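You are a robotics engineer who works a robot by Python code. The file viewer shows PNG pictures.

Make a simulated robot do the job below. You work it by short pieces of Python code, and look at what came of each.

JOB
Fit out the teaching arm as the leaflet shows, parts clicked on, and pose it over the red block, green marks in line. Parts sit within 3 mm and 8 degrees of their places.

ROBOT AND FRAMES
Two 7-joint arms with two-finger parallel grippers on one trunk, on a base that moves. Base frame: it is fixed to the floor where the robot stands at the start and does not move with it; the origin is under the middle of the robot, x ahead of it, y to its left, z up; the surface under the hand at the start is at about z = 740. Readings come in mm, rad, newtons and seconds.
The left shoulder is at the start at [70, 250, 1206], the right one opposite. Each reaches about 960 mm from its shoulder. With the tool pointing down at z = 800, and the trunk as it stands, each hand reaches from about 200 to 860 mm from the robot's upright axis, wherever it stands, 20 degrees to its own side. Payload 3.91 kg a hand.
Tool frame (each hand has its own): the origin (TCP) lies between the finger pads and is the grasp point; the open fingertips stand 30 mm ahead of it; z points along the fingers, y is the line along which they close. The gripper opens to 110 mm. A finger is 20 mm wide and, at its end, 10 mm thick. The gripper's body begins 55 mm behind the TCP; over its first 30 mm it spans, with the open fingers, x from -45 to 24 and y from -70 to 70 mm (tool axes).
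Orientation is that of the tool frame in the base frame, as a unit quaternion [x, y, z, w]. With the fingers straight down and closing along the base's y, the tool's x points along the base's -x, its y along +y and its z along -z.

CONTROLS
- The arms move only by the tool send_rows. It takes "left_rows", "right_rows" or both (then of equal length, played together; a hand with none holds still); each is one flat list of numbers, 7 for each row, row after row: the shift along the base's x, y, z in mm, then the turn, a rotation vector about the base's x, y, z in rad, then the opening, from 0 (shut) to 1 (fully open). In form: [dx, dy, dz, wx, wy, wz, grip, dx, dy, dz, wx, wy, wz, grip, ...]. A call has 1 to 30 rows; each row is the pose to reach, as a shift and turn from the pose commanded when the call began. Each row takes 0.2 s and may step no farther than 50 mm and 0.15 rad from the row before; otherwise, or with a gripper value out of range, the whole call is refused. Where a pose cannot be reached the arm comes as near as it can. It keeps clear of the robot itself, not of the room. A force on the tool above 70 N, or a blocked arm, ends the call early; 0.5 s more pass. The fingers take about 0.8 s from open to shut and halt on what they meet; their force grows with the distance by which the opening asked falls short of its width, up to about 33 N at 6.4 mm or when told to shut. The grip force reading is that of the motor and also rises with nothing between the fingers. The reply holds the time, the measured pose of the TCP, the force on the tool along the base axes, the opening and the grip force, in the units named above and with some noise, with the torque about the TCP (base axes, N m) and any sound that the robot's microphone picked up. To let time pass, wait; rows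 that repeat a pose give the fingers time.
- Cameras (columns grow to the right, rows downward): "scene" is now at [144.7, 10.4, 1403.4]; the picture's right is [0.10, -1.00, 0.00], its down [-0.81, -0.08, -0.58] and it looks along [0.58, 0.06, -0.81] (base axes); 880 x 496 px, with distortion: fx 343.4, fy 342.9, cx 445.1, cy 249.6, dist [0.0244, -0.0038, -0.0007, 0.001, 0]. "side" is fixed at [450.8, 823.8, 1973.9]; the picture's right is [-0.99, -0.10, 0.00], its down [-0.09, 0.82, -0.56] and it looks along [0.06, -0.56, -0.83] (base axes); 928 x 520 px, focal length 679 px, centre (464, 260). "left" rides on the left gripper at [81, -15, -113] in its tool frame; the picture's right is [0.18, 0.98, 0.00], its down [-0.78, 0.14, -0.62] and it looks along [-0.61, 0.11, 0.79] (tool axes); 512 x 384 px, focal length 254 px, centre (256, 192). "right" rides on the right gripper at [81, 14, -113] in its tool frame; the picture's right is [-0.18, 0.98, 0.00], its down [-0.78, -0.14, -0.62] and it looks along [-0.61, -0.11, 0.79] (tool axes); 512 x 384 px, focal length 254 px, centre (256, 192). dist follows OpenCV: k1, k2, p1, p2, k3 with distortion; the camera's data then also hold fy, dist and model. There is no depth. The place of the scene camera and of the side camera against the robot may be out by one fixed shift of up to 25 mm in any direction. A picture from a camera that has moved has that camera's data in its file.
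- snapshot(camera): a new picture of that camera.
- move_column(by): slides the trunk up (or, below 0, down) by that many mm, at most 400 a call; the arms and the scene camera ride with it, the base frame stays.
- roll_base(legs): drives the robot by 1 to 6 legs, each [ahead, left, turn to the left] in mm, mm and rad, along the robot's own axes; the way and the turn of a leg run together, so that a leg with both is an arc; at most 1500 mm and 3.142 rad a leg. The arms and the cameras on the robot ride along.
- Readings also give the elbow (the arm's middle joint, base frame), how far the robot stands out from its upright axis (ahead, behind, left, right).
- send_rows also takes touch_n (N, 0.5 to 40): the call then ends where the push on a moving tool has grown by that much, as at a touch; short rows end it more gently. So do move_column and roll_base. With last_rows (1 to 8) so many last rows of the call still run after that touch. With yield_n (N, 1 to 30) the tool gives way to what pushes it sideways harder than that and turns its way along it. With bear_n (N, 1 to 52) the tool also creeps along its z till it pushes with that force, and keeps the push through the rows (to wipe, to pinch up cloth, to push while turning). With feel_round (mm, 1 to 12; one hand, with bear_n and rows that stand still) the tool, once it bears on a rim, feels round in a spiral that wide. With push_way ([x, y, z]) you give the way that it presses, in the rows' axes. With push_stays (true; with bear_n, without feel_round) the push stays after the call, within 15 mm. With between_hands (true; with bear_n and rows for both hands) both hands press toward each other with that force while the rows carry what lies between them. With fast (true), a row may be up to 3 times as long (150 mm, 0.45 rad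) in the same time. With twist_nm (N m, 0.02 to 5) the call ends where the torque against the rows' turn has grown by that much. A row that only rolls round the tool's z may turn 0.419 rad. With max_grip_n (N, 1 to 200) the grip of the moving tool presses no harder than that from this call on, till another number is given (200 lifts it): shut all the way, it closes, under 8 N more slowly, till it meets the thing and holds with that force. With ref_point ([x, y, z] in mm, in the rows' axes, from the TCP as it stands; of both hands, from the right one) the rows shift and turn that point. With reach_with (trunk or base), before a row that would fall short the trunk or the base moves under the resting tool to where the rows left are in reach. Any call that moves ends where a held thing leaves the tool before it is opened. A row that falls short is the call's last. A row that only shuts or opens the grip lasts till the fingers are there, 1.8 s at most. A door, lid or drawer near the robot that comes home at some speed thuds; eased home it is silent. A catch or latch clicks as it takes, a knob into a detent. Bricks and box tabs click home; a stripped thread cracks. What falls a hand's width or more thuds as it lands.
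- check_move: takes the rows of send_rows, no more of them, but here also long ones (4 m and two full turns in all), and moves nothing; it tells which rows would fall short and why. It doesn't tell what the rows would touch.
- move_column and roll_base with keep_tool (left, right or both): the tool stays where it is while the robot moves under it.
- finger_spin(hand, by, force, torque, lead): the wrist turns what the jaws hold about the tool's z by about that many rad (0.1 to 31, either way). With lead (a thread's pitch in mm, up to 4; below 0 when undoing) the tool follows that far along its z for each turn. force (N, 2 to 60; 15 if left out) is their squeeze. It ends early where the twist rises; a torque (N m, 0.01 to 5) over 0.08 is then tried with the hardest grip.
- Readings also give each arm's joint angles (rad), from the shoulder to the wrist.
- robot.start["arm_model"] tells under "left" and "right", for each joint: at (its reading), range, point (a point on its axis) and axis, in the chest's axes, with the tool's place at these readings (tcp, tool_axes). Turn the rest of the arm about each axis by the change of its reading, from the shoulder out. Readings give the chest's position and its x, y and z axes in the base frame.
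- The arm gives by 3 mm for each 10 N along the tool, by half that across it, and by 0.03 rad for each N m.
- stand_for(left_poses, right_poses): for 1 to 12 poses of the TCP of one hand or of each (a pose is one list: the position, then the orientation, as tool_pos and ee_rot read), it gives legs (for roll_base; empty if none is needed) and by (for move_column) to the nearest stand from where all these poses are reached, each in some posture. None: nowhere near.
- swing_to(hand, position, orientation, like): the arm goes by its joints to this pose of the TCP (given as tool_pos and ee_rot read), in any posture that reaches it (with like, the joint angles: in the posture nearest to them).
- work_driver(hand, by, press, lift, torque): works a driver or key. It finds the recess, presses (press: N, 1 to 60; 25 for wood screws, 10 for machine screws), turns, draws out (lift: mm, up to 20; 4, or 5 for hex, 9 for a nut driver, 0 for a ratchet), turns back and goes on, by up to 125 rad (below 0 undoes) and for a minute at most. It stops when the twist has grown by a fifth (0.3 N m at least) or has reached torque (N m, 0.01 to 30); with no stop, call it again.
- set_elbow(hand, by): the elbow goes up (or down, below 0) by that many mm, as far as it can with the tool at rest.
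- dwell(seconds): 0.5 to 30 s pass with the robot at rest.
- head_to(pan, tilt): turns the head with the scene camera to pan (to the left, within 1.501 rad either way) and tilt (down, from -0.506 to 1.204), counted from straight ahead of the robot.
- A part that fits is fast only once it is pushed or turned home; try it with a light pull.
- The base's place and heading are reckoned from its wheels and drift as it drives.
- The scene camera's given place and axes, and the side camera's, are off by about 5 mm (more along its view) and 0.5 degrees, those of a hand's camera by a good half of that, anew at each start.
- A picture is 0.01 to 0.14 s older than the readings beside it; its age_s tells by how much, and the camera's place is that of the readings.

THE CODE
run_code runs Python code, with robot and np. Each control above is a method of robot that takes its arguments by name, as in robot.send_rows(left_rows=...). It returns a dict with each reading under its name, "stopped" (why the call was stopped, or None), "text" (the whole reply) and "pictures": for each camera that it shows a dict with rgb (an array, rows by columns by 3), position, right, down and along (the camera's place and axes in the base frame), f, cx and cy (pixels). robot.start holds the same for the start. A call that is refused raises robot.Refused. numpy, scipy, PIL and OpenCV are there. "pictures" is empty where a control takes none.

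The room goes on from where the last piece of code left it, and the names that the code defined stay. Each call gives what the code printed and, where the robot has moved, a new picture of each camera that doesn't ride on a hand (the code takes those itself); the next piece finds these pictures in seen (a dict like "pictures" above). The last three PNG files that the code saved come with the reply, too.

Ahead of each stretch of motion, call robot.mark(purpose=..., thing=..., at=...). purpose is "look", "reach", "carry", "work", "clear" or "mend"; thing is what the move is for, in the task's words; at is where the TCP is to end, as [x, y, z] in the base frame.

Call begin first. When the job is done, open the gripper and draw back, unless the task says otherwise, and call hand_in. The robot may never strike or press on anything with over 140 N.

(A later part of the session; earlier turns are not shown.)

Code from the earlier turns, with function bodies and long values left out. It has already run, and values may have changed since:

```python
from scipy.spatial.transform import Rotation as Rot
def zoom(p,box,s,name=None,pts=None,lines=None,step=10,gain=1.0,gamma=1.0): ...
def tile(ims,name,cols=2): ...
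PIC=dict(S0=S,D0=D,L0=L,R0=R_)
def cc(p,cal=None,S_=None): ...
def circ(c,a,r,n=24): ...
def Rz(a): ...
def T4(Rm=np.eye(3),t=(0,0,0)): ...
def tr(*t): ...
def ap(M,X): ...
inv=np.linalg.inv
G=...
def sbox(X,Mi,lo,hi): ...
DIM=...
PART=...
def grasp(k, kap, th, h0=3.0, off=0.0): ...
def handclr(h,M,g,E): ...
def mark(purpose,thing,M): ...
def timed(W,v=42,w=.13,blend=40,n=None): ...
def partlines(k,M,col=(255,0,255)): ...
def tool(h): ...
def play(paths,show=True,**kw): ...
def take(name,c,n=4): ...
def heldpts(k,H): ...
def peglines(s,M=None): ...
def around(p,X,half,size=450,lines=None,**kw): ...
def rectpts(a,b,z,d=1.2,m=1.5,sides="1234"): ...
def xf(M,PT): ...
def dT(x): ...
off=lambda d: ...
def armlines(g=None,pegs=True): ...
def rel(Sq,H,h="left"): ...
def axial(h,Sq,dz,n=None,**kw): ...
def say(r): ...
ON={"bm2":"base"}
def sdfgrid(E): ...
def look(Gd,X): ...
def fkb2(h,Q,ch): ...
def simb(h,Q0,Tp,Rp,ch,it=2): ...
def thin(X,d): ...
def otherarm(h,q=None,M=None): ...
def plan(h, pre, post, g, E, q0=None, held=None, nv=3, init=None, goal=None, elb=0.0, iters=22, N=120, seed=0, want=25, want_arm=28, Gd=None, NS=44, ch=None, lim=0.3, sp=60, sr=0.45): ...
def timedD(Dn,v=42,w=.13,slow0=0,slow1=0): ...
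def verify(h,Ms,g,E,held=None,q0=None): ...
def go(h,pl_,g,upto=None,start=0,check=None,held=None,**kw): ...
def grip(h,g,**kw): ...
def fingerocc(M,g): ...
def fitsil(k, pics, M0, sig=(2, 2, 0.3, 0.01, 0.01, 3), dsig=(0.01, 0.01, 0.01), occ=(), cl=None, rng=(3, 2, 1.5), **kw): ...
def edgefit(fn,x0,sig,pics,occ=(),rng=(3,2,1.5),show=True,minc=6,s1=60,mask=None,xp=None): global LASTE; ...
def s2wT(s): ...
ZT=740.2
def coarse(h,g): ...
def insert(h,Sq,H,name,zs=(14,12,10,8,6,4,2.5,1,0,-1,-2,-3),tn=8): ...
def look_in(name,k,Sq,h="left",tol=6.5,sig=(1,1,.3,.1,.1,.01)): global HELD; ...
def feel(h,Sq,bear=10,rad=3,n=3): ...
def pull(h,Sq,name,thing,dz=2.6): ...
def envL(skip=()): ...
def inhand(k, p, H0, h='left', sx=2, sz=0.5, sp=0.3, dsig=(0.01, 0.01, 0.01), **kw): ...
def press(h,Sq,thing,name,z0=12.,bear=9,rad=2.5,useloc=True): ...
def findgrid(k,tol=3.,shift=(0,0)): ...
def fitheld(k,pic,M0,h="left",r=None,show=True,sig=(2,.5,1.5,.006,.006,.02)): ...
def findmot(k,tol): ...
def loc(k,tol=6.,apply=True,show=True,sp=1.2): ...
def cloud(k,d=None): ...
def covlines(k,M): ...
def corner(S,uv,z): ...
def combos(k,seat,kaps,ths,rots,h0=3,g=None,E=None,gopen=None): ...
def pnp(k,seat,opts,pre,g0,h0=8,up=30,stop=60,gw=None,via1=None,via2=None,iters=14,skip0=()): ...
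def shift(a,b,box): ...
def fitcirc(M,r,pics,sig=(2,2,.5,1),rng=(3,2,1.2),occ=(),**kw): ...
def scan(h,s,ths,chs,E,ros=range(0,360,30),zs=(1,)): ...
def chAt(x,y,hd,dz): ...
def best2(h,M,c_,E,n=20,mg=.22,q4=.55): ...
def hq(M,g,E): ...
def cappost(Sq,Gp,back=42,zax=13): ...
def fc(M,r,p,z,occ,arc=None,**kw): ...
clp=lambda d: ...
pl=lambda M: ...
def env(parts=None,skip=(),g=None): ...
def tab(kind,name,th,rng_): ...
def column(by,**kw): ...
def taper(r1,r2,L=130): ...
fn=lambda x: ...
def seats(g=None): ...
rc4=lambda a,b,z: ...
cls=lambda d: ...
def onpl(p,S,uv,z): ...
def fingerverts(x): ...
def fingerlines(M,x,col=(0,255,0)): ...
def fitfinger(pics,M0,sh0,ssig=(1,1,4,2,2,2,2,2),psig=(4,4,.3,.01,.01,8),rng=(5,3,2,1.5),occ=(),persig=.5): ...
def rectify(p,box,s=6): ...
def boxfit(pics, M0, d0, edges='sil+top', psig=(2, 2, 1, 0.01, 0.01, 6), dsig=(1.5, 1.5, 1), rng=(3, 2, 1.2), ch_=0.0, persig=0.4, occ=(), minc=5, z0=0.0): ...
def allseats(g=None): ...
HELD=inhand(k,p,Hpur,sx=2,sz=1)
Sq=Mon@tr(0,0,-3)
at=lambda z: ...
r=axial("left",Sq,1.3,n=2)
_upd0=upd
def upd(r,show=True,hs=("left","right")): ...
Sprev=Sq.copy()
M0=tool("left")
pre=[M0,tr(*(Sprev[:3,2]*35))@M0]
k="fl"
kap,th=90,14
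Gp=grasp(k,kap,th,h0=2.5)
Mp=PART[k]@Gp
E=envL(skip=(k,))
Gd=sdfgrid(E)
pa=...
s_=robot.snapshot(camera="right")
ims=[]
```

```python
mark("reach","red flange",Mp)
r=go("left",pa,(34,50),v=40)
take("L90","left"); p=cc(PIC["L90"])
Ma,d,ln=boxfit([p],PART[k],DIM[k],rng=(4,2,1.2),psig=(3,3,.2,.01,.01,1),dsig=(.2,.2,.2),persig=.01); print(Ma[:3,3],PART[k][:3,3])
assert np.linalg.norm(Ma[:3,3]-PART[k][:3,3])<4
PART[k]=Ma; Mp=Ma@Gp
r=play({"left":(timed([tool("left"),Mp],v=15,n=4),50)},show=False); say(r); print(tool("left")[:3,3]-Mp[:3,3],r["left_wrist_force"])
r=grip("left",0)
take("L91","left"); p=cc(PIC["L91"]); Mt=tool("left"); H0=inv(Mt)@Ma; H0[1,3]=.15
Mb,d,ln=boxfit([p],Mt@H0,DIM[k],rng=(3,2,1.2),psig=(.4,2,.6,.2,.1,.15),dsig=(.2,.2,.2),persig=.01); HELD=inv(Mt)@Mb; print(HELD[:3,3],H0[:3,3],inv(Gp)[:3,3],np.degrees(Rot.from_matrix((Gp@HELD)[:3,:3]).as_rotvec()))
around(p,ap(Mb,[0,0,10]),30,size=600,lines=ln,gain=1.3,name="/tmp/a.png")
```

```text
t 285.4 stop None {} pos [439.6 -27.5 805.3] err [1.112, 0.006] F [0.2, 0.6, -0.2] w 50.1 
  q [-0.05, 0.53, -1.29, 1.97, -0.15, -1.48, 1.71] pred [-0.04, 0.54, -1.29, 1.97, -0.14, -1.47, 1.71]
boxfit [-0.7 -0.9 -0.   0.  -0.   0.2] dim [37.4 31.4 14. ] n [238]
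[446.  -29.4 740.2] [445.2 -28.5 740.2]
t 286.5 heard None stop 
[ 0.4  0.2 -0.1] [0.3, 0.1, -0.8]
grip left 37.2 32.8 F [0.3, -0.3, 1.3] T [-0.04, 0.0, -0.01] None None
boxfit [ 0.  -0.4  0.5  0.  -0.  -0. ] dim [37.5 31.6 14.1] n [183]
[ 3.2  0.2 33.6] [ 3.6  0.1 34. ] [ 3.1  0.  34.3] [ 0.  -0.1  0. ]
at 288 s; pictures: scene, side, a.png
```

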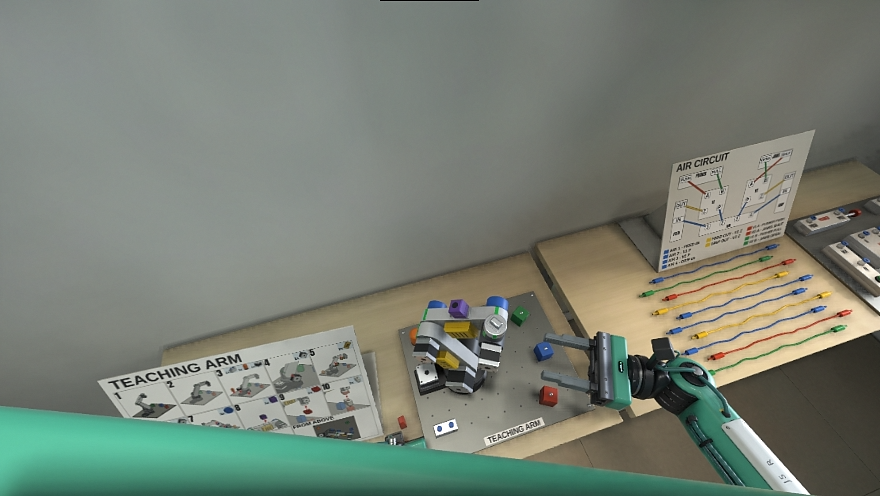

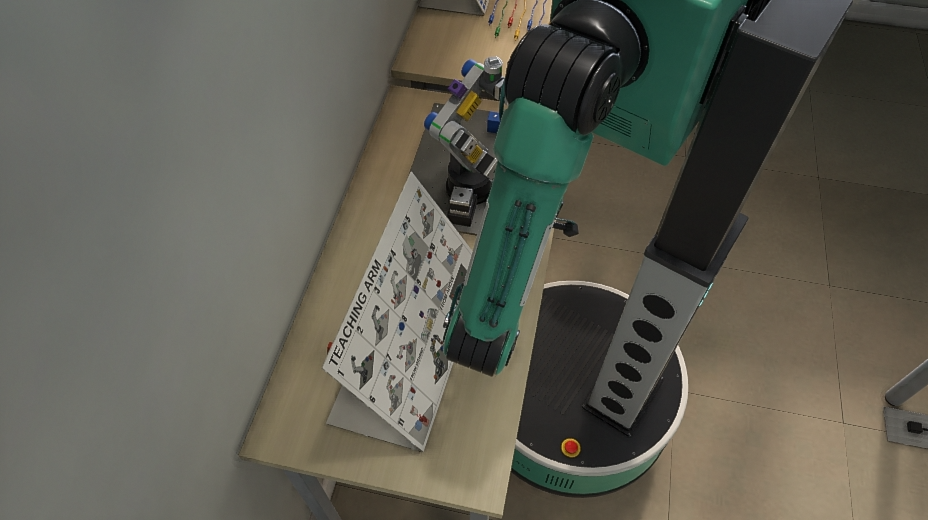

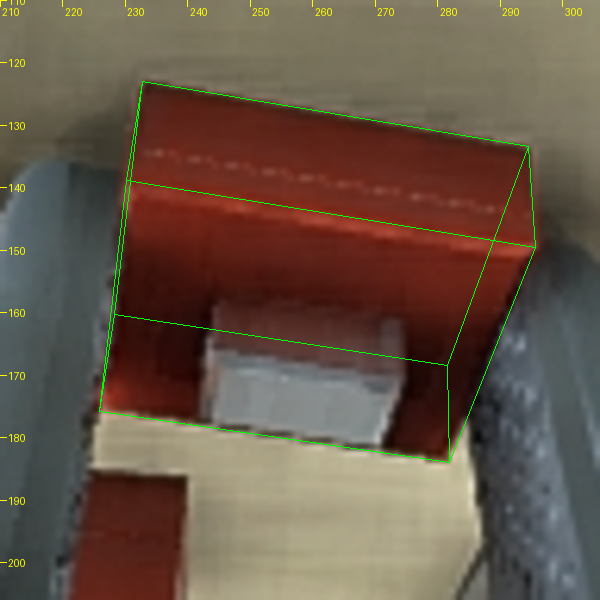

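```python
Sq=allseats()["fl"]@T4(Rz(180)); at=lambda z:Sq@tr(0,0,z)@inv(HELD)
print([handclr("right",tr(0,0,z)@tool("right"),56,env()) for z in(0,30,60,90)])
mark("carry","red flange",at(1)); column(90)
E=envL(skip=(k,)); Gd=sdfgrid(E); hp=heldpts(k,HELD); Mt=tool("left"); res=[]
for sd in(0,1):
    b=plan("left",[Mt],[at(45),at(1)],38,E,Gd=Gd,held=hp,iters=26,seed=sd,want=32,want_arm=45,init=dict(via=[(440,-50,980),(450,-120,1130),(490,-210,1200)])); n=len(b["Ms"])-b["npost"]; verify("left",b["Ms"][:n],38,E,hp); res.append(b)
p2=min(res,key=lambda a:a["c"]); print(np.round([M[:3,3] for M in p2["Ms"][::4]])); print(p2["Q"][::4].round(2))
```

```text
[((70.1, 'fo'), (141.5, 'fo')), ((67.3, 'fo'), (140.3, 'fo')), ((69.0, 'fo'), (141.0, 'fo')), ((76.5, 'wr'), (146.3, 'fo'))]
t 289.1 heard None stop 
[ 219.   -21.9 1497.2] [441.9 -28.5 863.4] [ 434.1 -344.1 1100.2]
{'c': 5.0, 'hand': 33, 'short': 0, 'arm': 74, 'armend': 84, 'self': 112, 'lim': 0.3, 'j': 4, 'err': 1.0, 'Lq': 2.8, 'Lt': 449, 'La': 1.7, 'minq6': 0.95} elbow by 0 q [0.92, 0.27, -1.55, 2.1, 0.73, -1.62, 1.05]
verify n 45 fing (37.6, 'sm2', 25) body (64.1, 'sm1', 12) held (32.3, 'sm2', 26) arm 74 42 miss 0.2 q [0.97, 0.25, -1.49, 2.16, 0.81, -1.7, 1.08]
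{'c': 5.0, 'hand': 32, 'short': 0, 'arm': 74, 'armend': 85, 'self': 112, 'lim': 0.3, 'j': 6, 'err': 0.7, 'Lq': 2.8, 'Lt': 453, 'La': 1.6, 'minq6': 1.0} elbow by 0 q [0.92, 0.27, -1.55, 2.1, 0.73, -1.62, 1.05]
verify n 45 fing (36.5, 'sm1', 22) body (68.1, 'sm1', 13) held (31.8, 'wr', 33) arm 74 41 miss 0.2 q [0.97, 0.25, -1.49, 2.16, 0.81, -1.7, 1.08]
[[ 442.  -29.  863.]
 [ 448.  -38.  876.]
 [ 457.  -61.  915.]
 [ 465.  -88.  966.]
 [ 471. -112. 1017.]
 [ 474. -130. 1057.]
 [ 476. -144. 1089.]
 [ 479. -160. 1117.]
 [ 485. -183. 1145.]
 [ 493. -210. 1168.]
 [ 500. -232. 1180.]
 [ 503. -242. 1172.]]
[[-0.   0.5 -1.3  1.9 -0.1 -1.4  1.7]
 [ 0.1  0.7 -1.4  2.  -0.  -1.1  1.5]
 [ 0.2  0.7 -1.4  2.1  0.2 -0.9  1.3]
 [ 0.3  0.7 -1.4  2.1  0.5 -1.   1.2]
 [ 0.5  0.7 -1.4  2.2  0.7 -1.1  1.1]
 [ 0.6  0.6 -1.4  2.2  0.9 -1.3  1.1]
 [ 0.7  0.6 -1.4  2.2  1.  -1.4  1. ]
 [ 0.8  0.5 -1.4  2.2  1.  -1.5  1.1]
 [ 0.8  0.4 -1.4  2.2  1.  -1.6  1.1]
 [ 0.9  0.3 -1.4  2.2  0.9 -1.7  1.1]
 [ 1.   0.3 -1.5  2.2  0.9 -1.7  1.1]
 [ 0.9  0.3 -1.5  2.1  0.8 -1.7  1.1]]
at 289 s; pictures: scene, side
```

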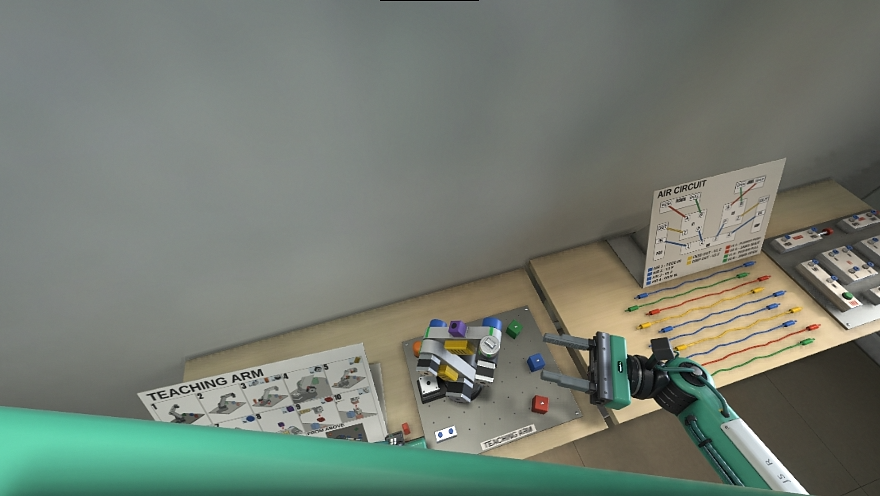

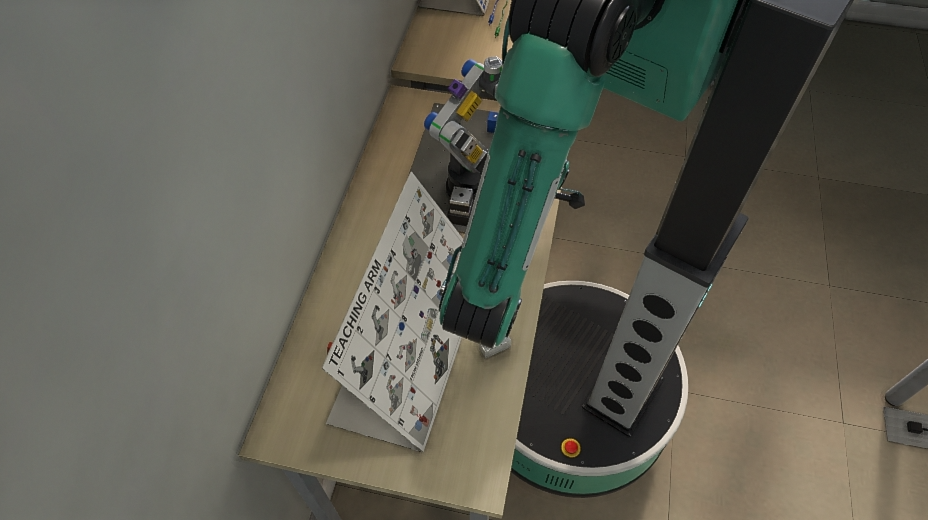

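```python
mark("carry","red flange",at(1))
r=go("left",p2,0,v=40)
take("L92","left"); loc("L92"); p=cc(PIC["L92"]); take("R92","right"); loc("R92"); pr=cc(PIC["R92"])
S0=allseats()["fl"]
tile([zoom(p,(0,0,512,384),1.5,step=50,lines=armlines()),around(p,ap(S0,[0,0,3]),26,size=570,gain=1.0,lines=peglines("fl"))],"/tmp/a.png")
tile([around(pr,ap(S0,[0,0,25]),55,size=700,lines=peglines("fl")+partlines(k,tool("left")@HELD,(0,255,0))),around(p,ap(S0,[0,0,3]),26,size=700)],"/tmp/b.png")
```

```text
t 293.0 stop None {} pos [ 503.1 -240.9 1172.7] err [0.779, 0.002] F [-0.2, 0.6, -0.2] w 37.2 
  q [0.96, 0.25, -1.49, 2.17, 0.8, -1.71, 1.09] pred [0.97, 0.25, -1.49, 2.16, 0.81, -1.7, 1.08]
loc L92 n 3 dx [-0.8 -1.3 -0.9] dr [ 2.5 -1.6  0. ] rms 0.1
loc R92 n 0 dx [0. 0. 0.] dr [0. 0. 0.] rms 0.0
at 293 s; pictures: scene, side, a.png, b.png
```

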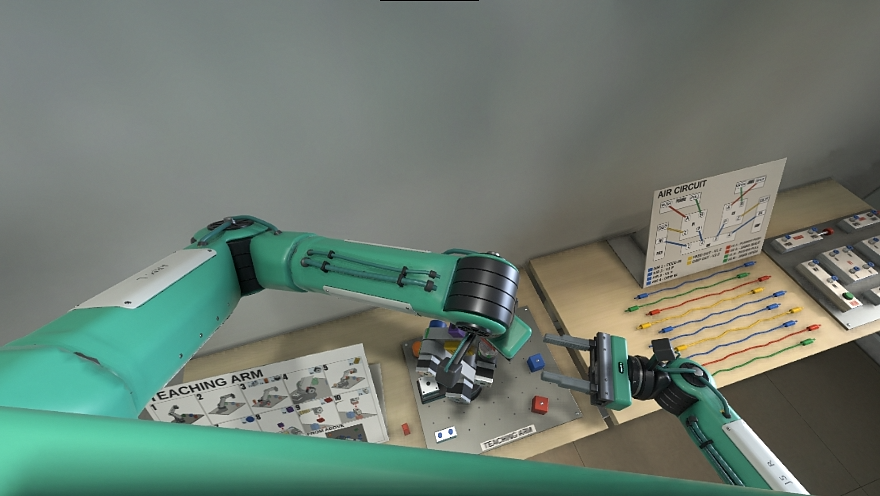

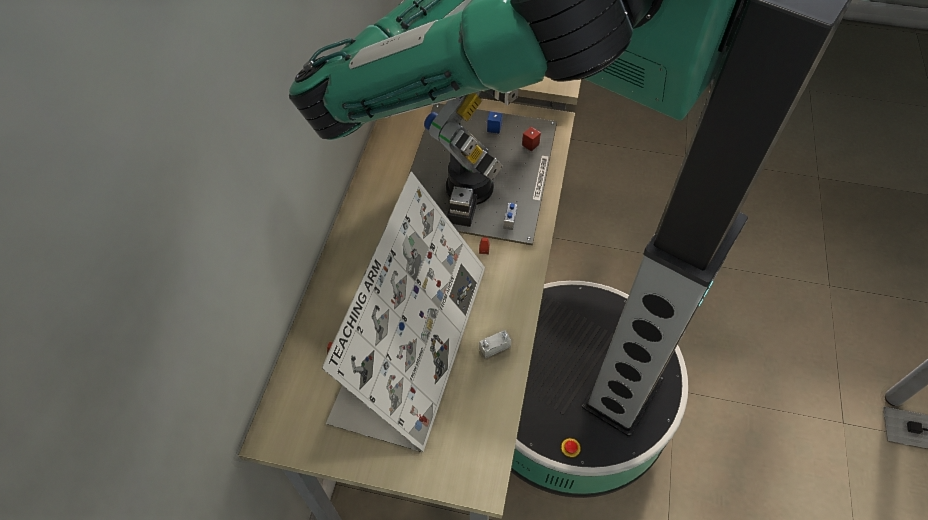

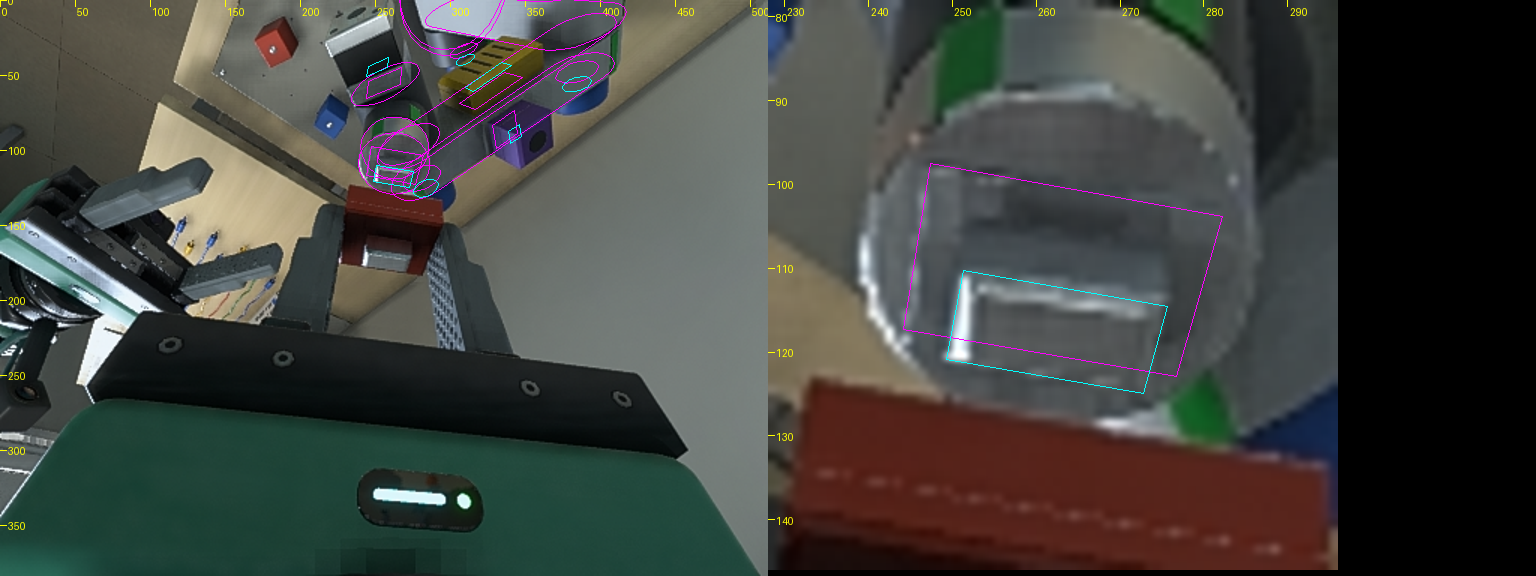

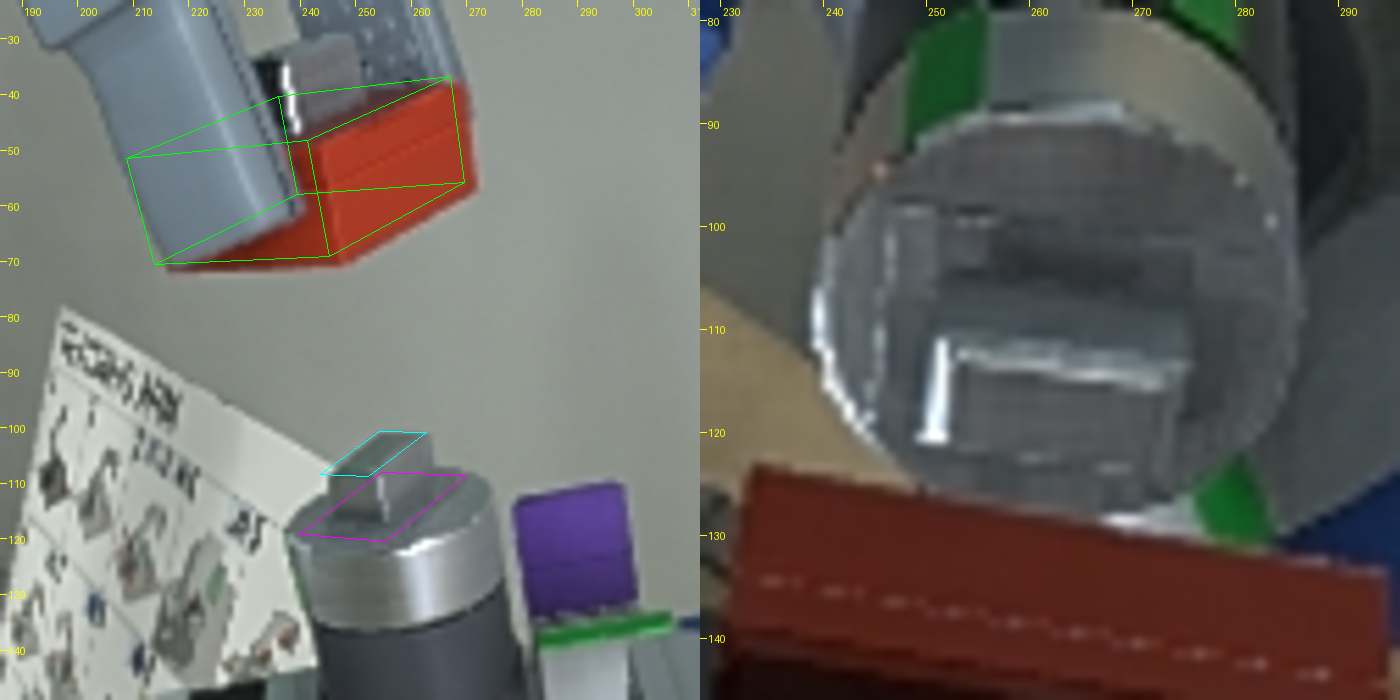

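```python
def tie(nm,k,Mh,Mtool,w,cl=None,rng=(4,2,1.2)):
    # shifts the camera of picture nm so that the held part lies where the left hand has it; returns the picture
    q=cc(PIC[nm]); M,d=fitsil(k,[q],Mh,sig=(2.5,2.5,2.5,.01,.01,.01),occ=fingerocc(Mtool,w),rng=rng,cl=cl); dv=M[:3,3]-Mh[:3,3]
    v=Mh[:3,3]-q["position"]; v/=np.linalg.norm(v); dv=dv-v*(dv@v); q=dict(q); q["position"]=q["position"]-dv; q["cam"]="x"; print("tie",dv); return q
Mh=tool("left")@HELD; prt=tie("R92",k,Mh,tool("left"),37.4)
occ=[lambda Y,Mi=inv(Mh):sbox(Y,Mi,(-19.5,-16.5,-.5),(19.5,16.5,15)),lambda Y,Mi=inv(S0):sbox(Y,Mi,(-10,-6,1.5),(10,6,11))]
Mc,rc=fitcirc(S0,17.6,[p,prt],sig=(2,2,2,.6),occ=occ,minc=5); print((inv(S0)@Mc)[:3,3],rc)
Mc1,rc1=fitcirc(S0,17.6,[p],sig=(2,2,.01,.6),occ=occ,minc=5); print("left only",(inv(S0)@Mc1)[:3,3],rc1)
def toprect(M,a,b,z,pics,sig=(.7,.7,.01,.01,.01,3,1,1),**kw):
    base=rectpts(a,b,0); fn=lambda x:xf(M@dT(x),(base[0]*[1+x[6]/a,1+x[7]/b,1]+[0,0,z],base[1])); x=edgefit(fn,np.zeros(8),sig,pics,**kw); return M@dT(x),x
for uv in((253,112.2),(273.5,115.1),(250.4,111),(249.2,121),(251.7,121.2)): print(uv,onpl(p,Mc,uv,9.5))
for uv in((246.8,98.3),(280,103.3),(245.2,112)): print(uv,onpl(p,Mc,uv,.5))
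Mt_,d,ln=boxfit([prt],Mc@tr(0,0,.3),(18,9.4,10),edges="sil",ch_=1.3,z0=3.,psig=(.3,.3,.3,.01,.01,4),dsig=(.5,.5,.3),persig=.01,minc=4)
tile([around(prt,ap(S0,[0,0,25]),55,size=700,lines=ln+partlines(k,Mh,(0,255,0))+[(circ(Mc[:3,3],Mc[:3,2],rc,48),(255,0,255))]),around(p,ap(S0,[0,0,3]),26,size=700,gain=1.5,lines=ln+[(circ(Mc[:3,3],Mc[:3,2],rc,48),(255,0,255))])],"/tmp/b.png")
```

```text
edge [-0.46, -2.54, -1.13, -0.0, -0.0, 0.0, 0.0, 0.0, 0.0] +- [1.61, 1.0, 0.38, 0.01, 0.01, 0.01, 0.01, 0.01, 0.01] n [79] med 0.13
tie [ 1.3 -1.1 -1.4]
edge [0.32, -1.11, 0.91, 0.14] +- [0.16, 0.18, 0.16, 0.11] n [70, 69] med 0.32
[ 0.3 -1.1  0.9] 17.73859747653663
edge [0.1, -0.22, 0.0, 0.35] +- [0.15, 0.21, 0.01, 0.12] n [70] med 0.32
left only [ 0.1 -0.2  0. ] 17.945595055237707
(253, 112.2) [ 7.3 -3.1  9.5]
(273.5, 115.1) [-7.7 -3.6  9.5]
(250.4, 111) [ 9.3 -3.7  9.5]
(249.2, 121) [8.8 5.  9.5]
(251.7, 121.2) [7.  4.8 9.5]
(246.8, 98.3) [13.  -7.5  0.5]
(280, 103.3) [-11.5  -8.3   0.5]
(245.2, 112) [12.6  4.2  0.5]
boxfit [ 0.   0.  -0.1 -0.  -0.   0.6] dim [17.9  9.4  9.9] n [24]
at 293 s; pictures: b.png
```

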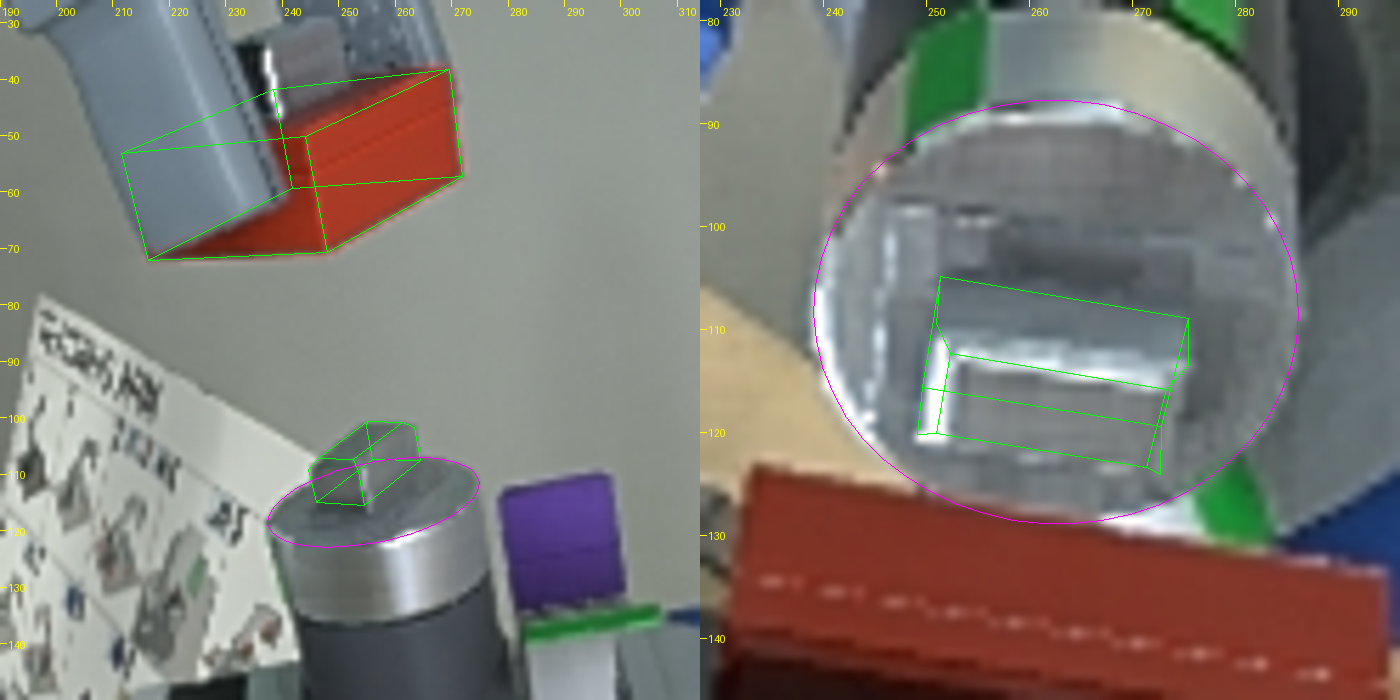

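```python
G["roll"]=-30.1
Sfl=Mc@tr(0,.35,0)@T4(Rz(2.2)); Sq=Sfl@T4(Rz(180))
mark("carry","red flange",at(1))
r=play({"left":(timed([tool("left"),at(16)],v=13,n=4),None)},show=False); say(r)
take("L93","left"); p=cc(PIC["L93"]); rel(Sq,HELD); take("R93","right")
Mh=tool("left")@HELD; prt=tie("R93",k,Mh,tool("left"),37.4)
occ=[lambda Y,Mi=inv(Mh):sbox(Y,Mi,(-19.5,-16.5,-.5),(19.5,16.5,15)),lambda Y,Mi=inv(Sfl):sbox(Y,Mi,(-10,-6,1.5),(10,6,11))]
Mc2,rc2=fitcirc(Sfl@tr(0,-.35,0),rc,[p,prt],sig=(2,2,2,.01),occ=occ,minc=5); print((inv(Sfl)@Mc2@tr(0,.35,0))[:3,3])
cl_=[(circ(Mc2[:3,3],Mc2[:3,2],rc,48),(255,0,255))]
tile([around(prt,ap(Sfl,[0,0,12]),40,size=650,lines=partlines(k,Mh,(0,255,0))+cl_+peglines("fl",Mc2)[1:]),around(p,ap(Sfl,[0,0,3]),30,size=650,gain=1.5,lines=cl_+partlines(k,Mh,(0,255,0)))],"/tmp/b.png")
```

```text
t 294.1 heard None stop 
  in seat [ 0.2 -0.9 16.2] [-0.1 -0.  -0.1] F [-0.2  0.4  0. ] T [-0.0, 0.04, -0.01]
edge [-1.12, -1.18, 0.92, 0.0, -0.0, -0.0, 0.0, 0.0, 0.0] +- [1.69, 0.93, 0.57, 0.01, 0.01, 0.01, 0.01, 0.01, 0.01] n [62] med 0.12
tie [ 0.4 -0.1  0.4]
edge [-1.57, 0.58, -1.97, -0.0] +- [0.22, 0.17, 0.18, 0.01] n [39, 68] med 0.34
[-1.6  0.6 -2. ]
at 294 s; pictures: scene, side, b.png
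```

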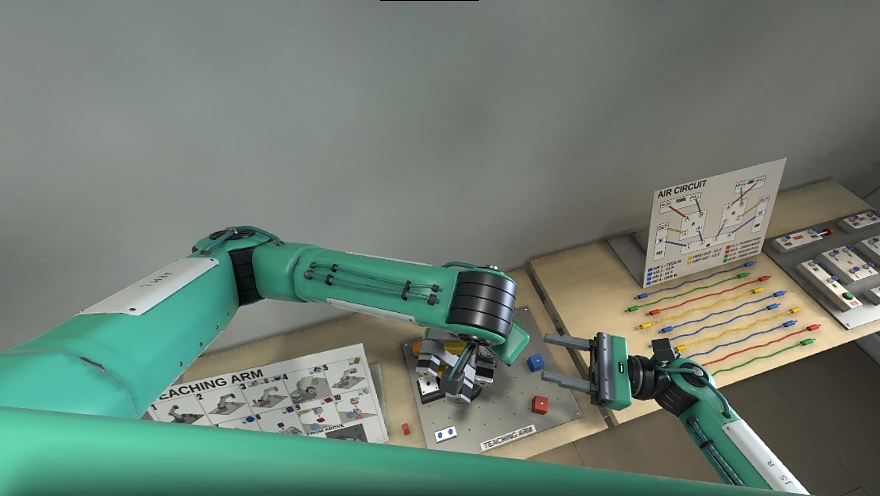

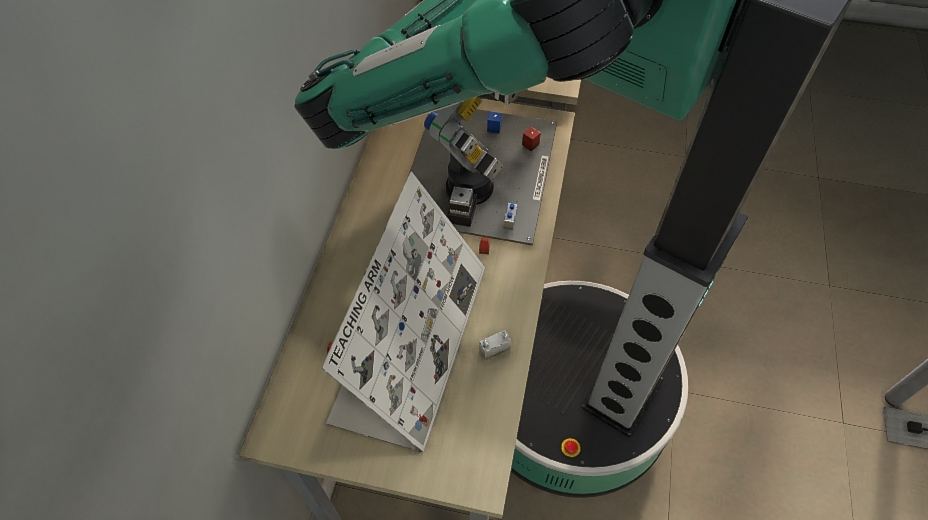

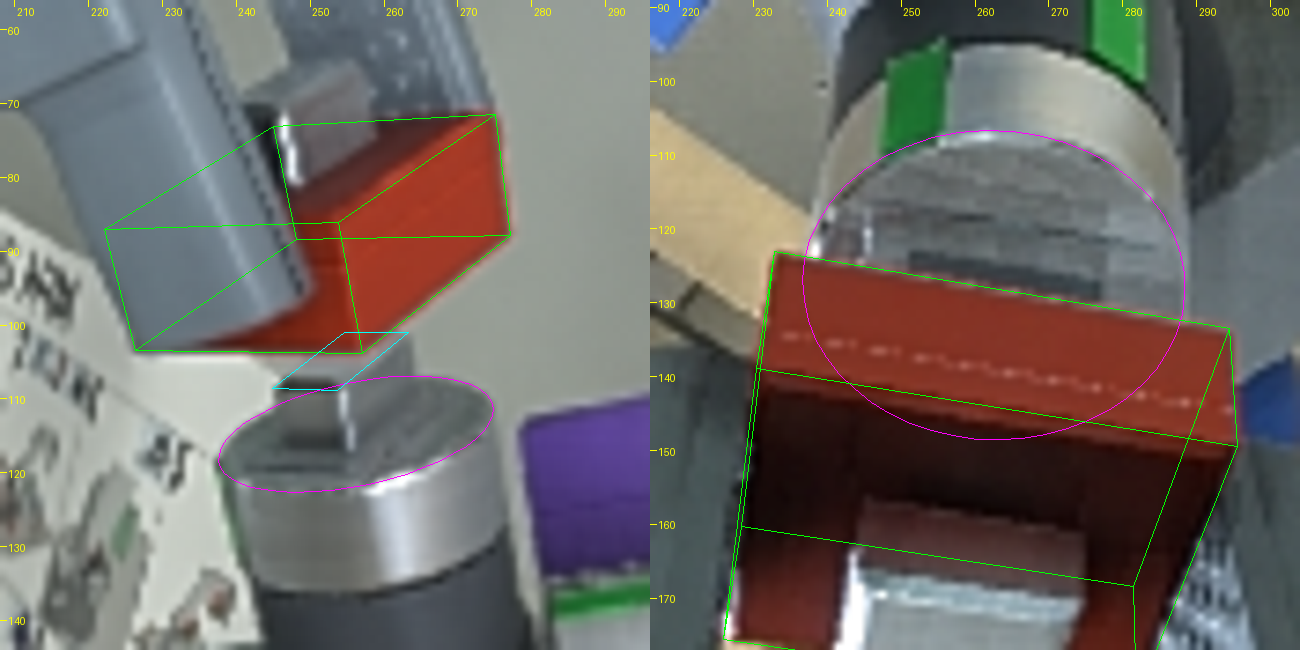

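```python
Mc3,_=fitcirc(Mc2,rc1,[p],sig=(2,2,.01,.3),occ=occ,minc=5); print((inv(Sfl)@Mc3@tr(0,.35,0))[:3,3])
def cylsides(M,r,z0,z1,p):
    c=ap(inv(M),p["position"]); d=np.hypot(c[0],c[1]); a0=np.arctan2(c[1],c[0]); da=np.arccos(r/d); P=[]
    for s in(1,-1): P+=[[r*np.cos(a0+s*da),r*np.sin(a0+s*da),z] for z in np.linspace(z0,z1,14)]
    return np.array(P),np.tile([0,0,1.],(len(P),1))
for nm,q,Mx in(("L92",cc(PIC["L92"]),Sfl),("L93",p,Sfl@tr(-1.6,.6,-2))):
    fn=lambda x:xf(Mx@tr(x[0],0,0),cylsides(Mx,18+x[1],-13,-1,q)); x=edgefit(fn,np.zeros(2),(2,1),[q],rng=(2,1.5),minc=4); print(nm,x)
    for uv in ({"L92":[(246.0,104),(251,108),(275.2,110.5)],"L93":[(245.3,120),(251,124),(277,128)]}[nm]): print("   ",onpl(q,Mx,uv,.5))
```

```text
edge [-0.4, 0.23, 0.0, -0.0] +- [0.22, 0.35, 0.01, 0.23] n [37] med 0.26
[-2.   0.8 -2. ]
edge [-0.27, -0.24] +- [0.18, 0.18] n [27] med 0.17
L92 [-0.3 -0.2]
    [12.8 -3.6  0.5]
    [ 8.8 -0.8  0.5]
    [-9.5 -1.7  0.5]
edge [-0.41, 0.02] +- [0.17, 0.17] n [27] med 0.19
L93 [-0.4  0. ]
    [12.7 -5.9  0.5]
    [ 8.5 -3.5  0.5]
    [-9.4 -3.8  0.5]
at 294 s; pictures: none, as the robot has not moved
```

```python
Sfl=Sfl@tr(-1.95,.7,-2.0); Sq=Sfl@T4(Rz(180))
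mark("work","red flange",at(1))
r=play({"left":([at(z) for z in(14.5,12)],None)},show=False)
take("L94","left"); p=cc(PIC["L94"]); rel(Sq,HELD); take("R94","right")
Mh=tool("left")@HELD; prt=tie("R94",k,Mh,tool("left"),37.4)
occ=[lambda Y,Mi=inv(Mh):sbox(Y,Mi,(-19.5,-16.5,-.5),(19.5,16.5,15)),lambda Y,Mi=inv(Sfl):sbox(Y,Mi,(-10,-6,1.5),(10,6,11))]
Mc2,rc2=fitcirc(Sfl@tr(.35,-.35,0),rc,[p,prt],sig=(2,2,2,.01),occ=occ,minc=5); d=inv(Mc2@tr(-.35,.35,0))@Mh; print("flange in seat",d[:3,3])
if np.hypot(d[0,3],d[1,3])<1.1:
    r=feel("left",Sq,5,2.5,n=2); take("L95","left"); take("R95","right"); rel(Sq,HELD); print("arm in right cam",shift("R94","R95",(240,125,320,180)))
    tile([zoom(cc(PIC[n_]),(200,50,340,190),4) for n_ in("R94","R95")],"/tmp/b.png",cols=2)
```

```text
in seat [ 0.  -0.8 12.2] [-0.1 -0.  -0.1] F [ 0.7  0.4 -0.5] T [-0.04, -0.0, -0.0]
edge [-0.65, -0.67, 0.04, -0.0, -0.0, 0.0, 0.0, 0.0, 0.0] +- [1.67, 0.91, 0.61, 0.01, 0.01, 0.01, 0.01, 0.01, 0.01] n [60] med 0.11
tie [ 0.1 -0.2 -0.2]
edge [0.35, 0.04, 0.64, -0.0] +- [0.2, 0.17, 0.17, 0.01] n [32, 68] med 0.2
flange in seat [-0.4  0.8 11.5]
   >>> HEARD snap at 298.5
{'left_mean force': [-0.85, 0.64, 2.8], 'right_mean force': [-0.19, 0.23, 0.22], 'the left tool went since the first touch': [-0.4, 1.0, -7.6], 'heard': 'snap', 'stopped in row 2 (left hand)': 'it sank and bears again, or is held from two sides; the commanded pose is now the measured one'} 298.5 stopped in row 2 (left hand): it sank and bears again, or is held from two sides; the commanded pose is now the measured one
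  in seat [ 0.6 -1.   3.5] [0.  0.1 0.2] F [-0.2  0.6 -0.3] T [-0.06, -0.01, 0.03]
arm in right cam [-0.1 -0.1]
at 299 s; pictures: scene, side, b.png
```

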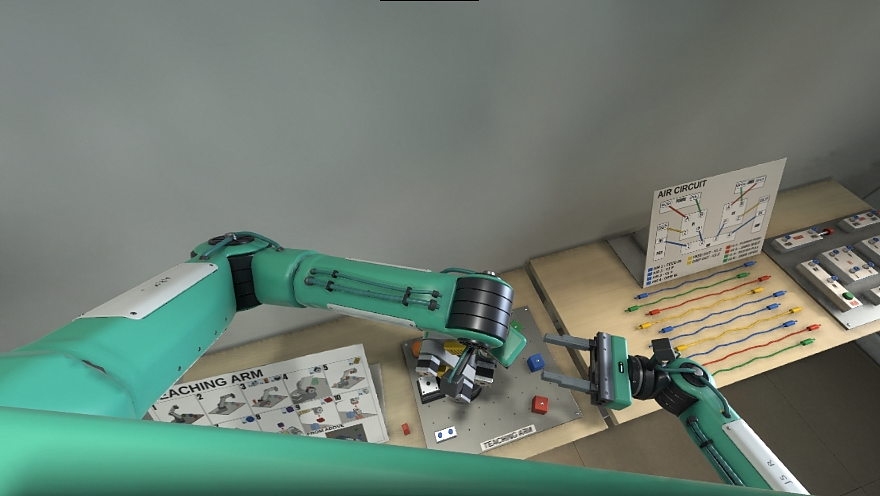

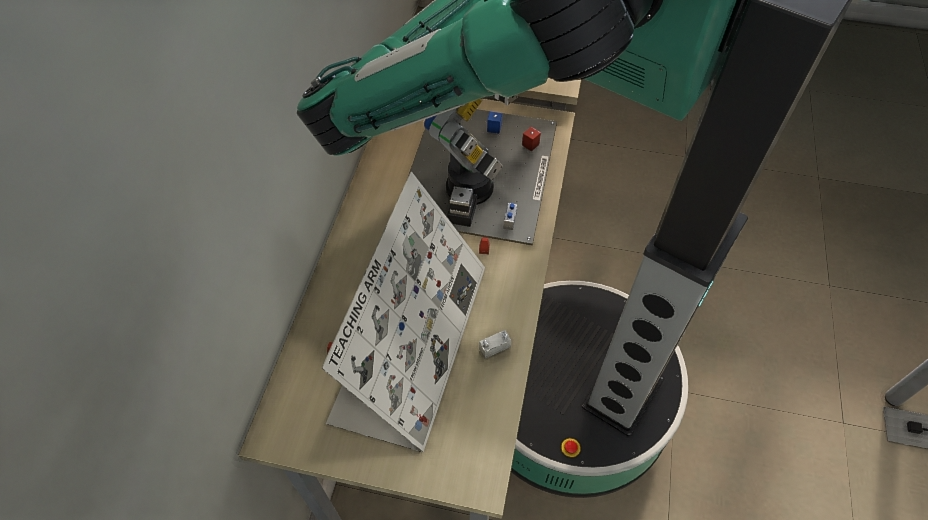

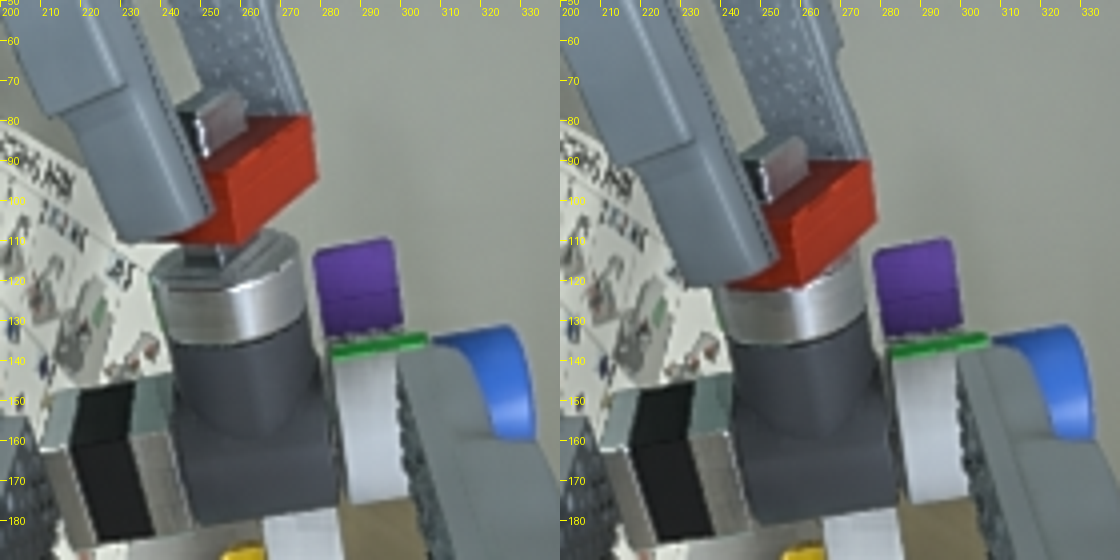

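```python
mark("work","red flange",tool("left")); r=axial("left",Sq,1.2,n=2); say(r); rel(Sq,HELD); take("R96","right"); print("flange shift",shift("R95","R96",(255,84,282,122)),"arm",shift("R95","R96",(240,128,320,180)))
PART[k]=allseats()["fl"]@tr(0,0,.8)@T4(Rz(180)); ON[k]="fl"; Sprev=Sq.copy()
pics=[cc(PIC[n_]) for n_ in("L2","L3","L4")]
tile([around(q,ap(PART["wh"],[0,0,12]),45,size=500,lines=partlines("wh",PART["wh"])) for q in pics],"/tmp/a.png",cols=3)
```

```text
t 299.0 heard None stop 
  in seat [ 0.6 -1.   4.1] [0.  0.  0.2] F [ 1.2  1.2 -3.8] T [-0.11, -0.01, -0.01]
flange shift [0.2 0.1] arm [0.2 0.1]
at 299 s; pictures: scene, side, a.png
```

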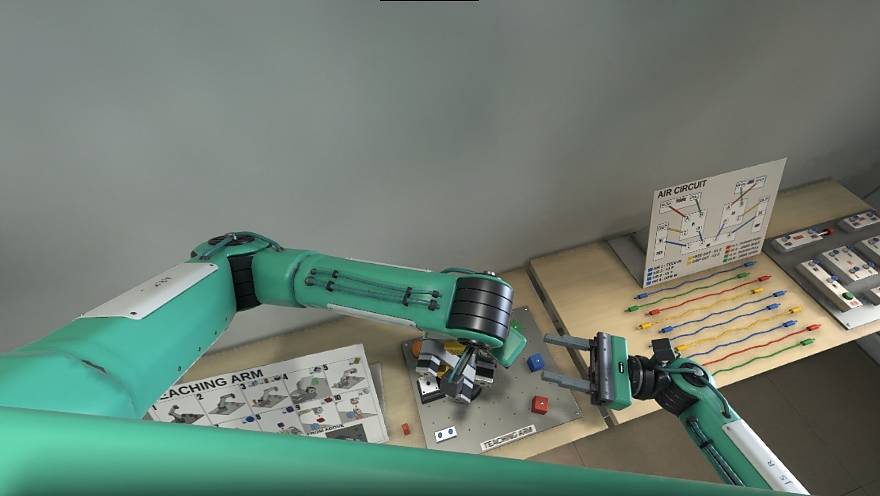

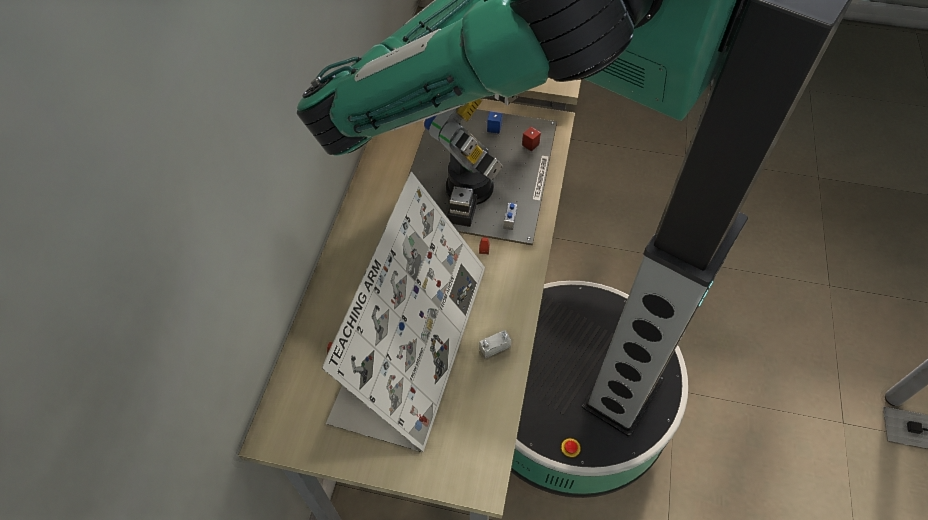

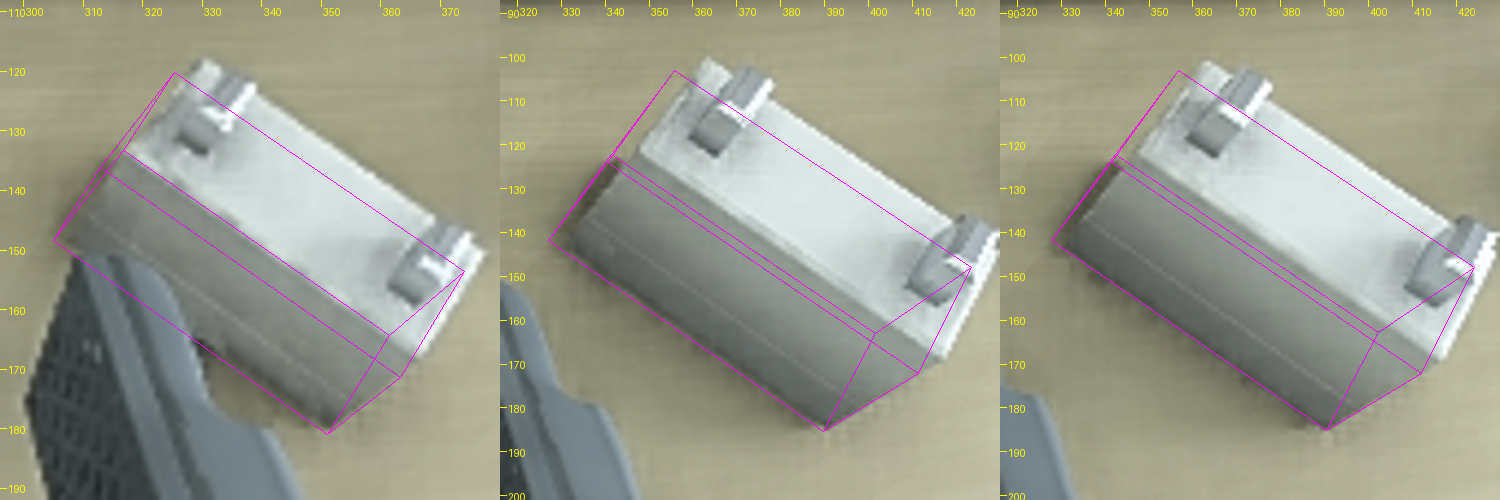

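```python
Mw,dw,ln=boxfit(pics,PART["wh"],(60,26,30),rng=(4,2,1.2),psig=(3,3,.2,.01,.01,3),dsig=(2,2,3)); print(Mw[:3,3],np.degrees(np.arctan2(Mw[1,0],Mw[0,0])))
for sx in(21,-21):
    M2,d2,l2=boxfit(pics,Mw@tr(sx,0,dw[2])@T4(Rz(90)),(12,6,10),edges="sil",ch_=1.2,z0=1.,psig=(1,2,.01,.01,.01,1),dsig=(2,2,1),minc=4); ln+=l2; print((inv(Mw)@M2)[:3,3])
tile([around(q,ap(Mw,[0,0,18]),45,size=500,lines=ln) for q in pics],"/tmp/a.png",cols=3)
k="wh"; PART[k]=Mw; Mw[2,3]=ZT; DIM[k]=tuple(np.round(dw,1))
M0=tool("left"); pre=[M0,tr(0,0,30)@M0]
o=pnp("wh","wh",[(90,14,(180,)),(180,14,(0,180)),(0,-10,(0,180))],pre,50,h0=8,up=22,stop=40,via1=[(480,-130,1170),(450,30,1050),(440,160,900)],via2=[(440,140,920),(450,-20,1100),(490,-190,1200)],iters=20)
```

```text
boxfit [-0.  -0.6 -0.  -0.  -0.  -0.5] dim [60.4 26.2 29.1] n [196, 280, 274]
[456.3 183.5 740.2] 32.457737114328445
boxfit [ 0.1  0.6  0.  -0.   0.   0. ] dim [11.9  4.5 10.1] n [16, 16, 17]
[20.4  0.1 29.1]
boxfit [ 0.5  1.  -0.   0.   0.   0.3] dim [13.3  5.4  9.6] n [21, 27, 25]
[-22.    0.5  29.1]
pick 90 14 {'c': 5.0, 'hand': 26, 'short': 0, 'arm': 79, 'armend': 146, 'self': 112, 'lim': 0.3, 'j': 6, 'err': 0.5, 'Lq': 2.6, 'Lt': 635, 'La': 0.6, 'minq6': 0.71} elbow by 0 q [0.17, 0.92, -1.82, 1.69, -0.39, -0.71, 1.52]
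   place 180 {'c': 5.1, 'hand': 25, 'short': 0, 'arm': 59, 'armend': 68, 'self': 110, 'lim': 0.3, 'j': 6, 'err': 0.6, 'Lq': 2.7, 'Lt': 653, 'La': 0.6, 'minq6': 0.73} elbow by 0 q [1.0, 0.26, -1.58, 2.13, 0.79, -1.62, 1.15]
pick 180 14 {'c': 6.1, 'hand': 20, 'short': 0, 'arm': 80, 'armend': 144, 'self': 112, 'lim': 0.3, 'j': 6, 'err': 0.4, 'Lq': 2.8, 'Lt': 631, 'La': 1.9, 'minq6': 1.1} elbow by 0 q [-0.07, 0.81, -1.43, 1.71, -0.12, -1.1, 2.6]
   place 0 {'c': 57.9, 'hand': 25, 'short': 0, 'arm': 135, 'armend': 148, 'self': 50, 'lim': -1.22, 'j': 7, 'err': 0.7, 'Lq': 3.2, 'Lt': 652, 'La': 3.2, 'minq6': 1.12} elbow by 0 q [-0.1, -0.62, -0.39, 2.0, -0.45, -2.17, 4.23]
   place 180 {'c': 10.7, 'hand': 25, 'short': 0, 'arm': 29, 'armend': 50, 'self': 119, 'lim': 0.11, 'j': 7, 'err': 1.0, 'Lq': 4.3, 'Lt': 674, 'La': 2.0, 'minq6': 0.43} elbow by 0 q [1.31, 0.04, -1.83, 1.96, 1.17, -1.66, 2.89]
pick 0 -10 {'c': 5.7, 'hand': 20, 'short': 0, 'arm': 69, 'armend': 120, 'self': 112, 'lim': 0.3, 'j': 6, 'err': 0.4, 'Lq': 2.6, 'Lt': 626, 'La': 1.5, 'minq6': 1.03} elbow by 0 q [0.52, 0.72, -2.25, 1.71, 0.03, -1.03, -0.03]
   place 0 {'c': 7.6, 'hand': 25, 'short': 0, 'arm': 69, 'armend': 82, 'self': 165, 'lim': 0.3, 'j': 6, 'err': 0.4, 'Lq': 3.9, 'Lt': 648, 'La': 3.0, 'minq6': 1.05} elbow by 0 q [0.92, 0.27, -1.41, 2.0, 1.09, -1.64, 2.54]
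   place 180 {'c': 4.7, 'hand': 25, 'short': 0, 'arm': 32, 'armend': 47, 'self': 114, 'lim': 0.31, 'j': 6, 'err': 0.5, 'Lq': 2.3, 'Lt': 654, 'La': 0.3, 'minq6': 1.05} elbow by 0 q [1.27, 0.09, -1.78, 1.97, 1.15, -1.64, -0.3]
[(10.1, 90, 14, 180), (10.4, 0, -10, 180), (13.3, 0, -10, 0), (16.8, 180, 14, 180), (64.0, 180, 14, 0)]
at 299 s; pictures: a.png
```

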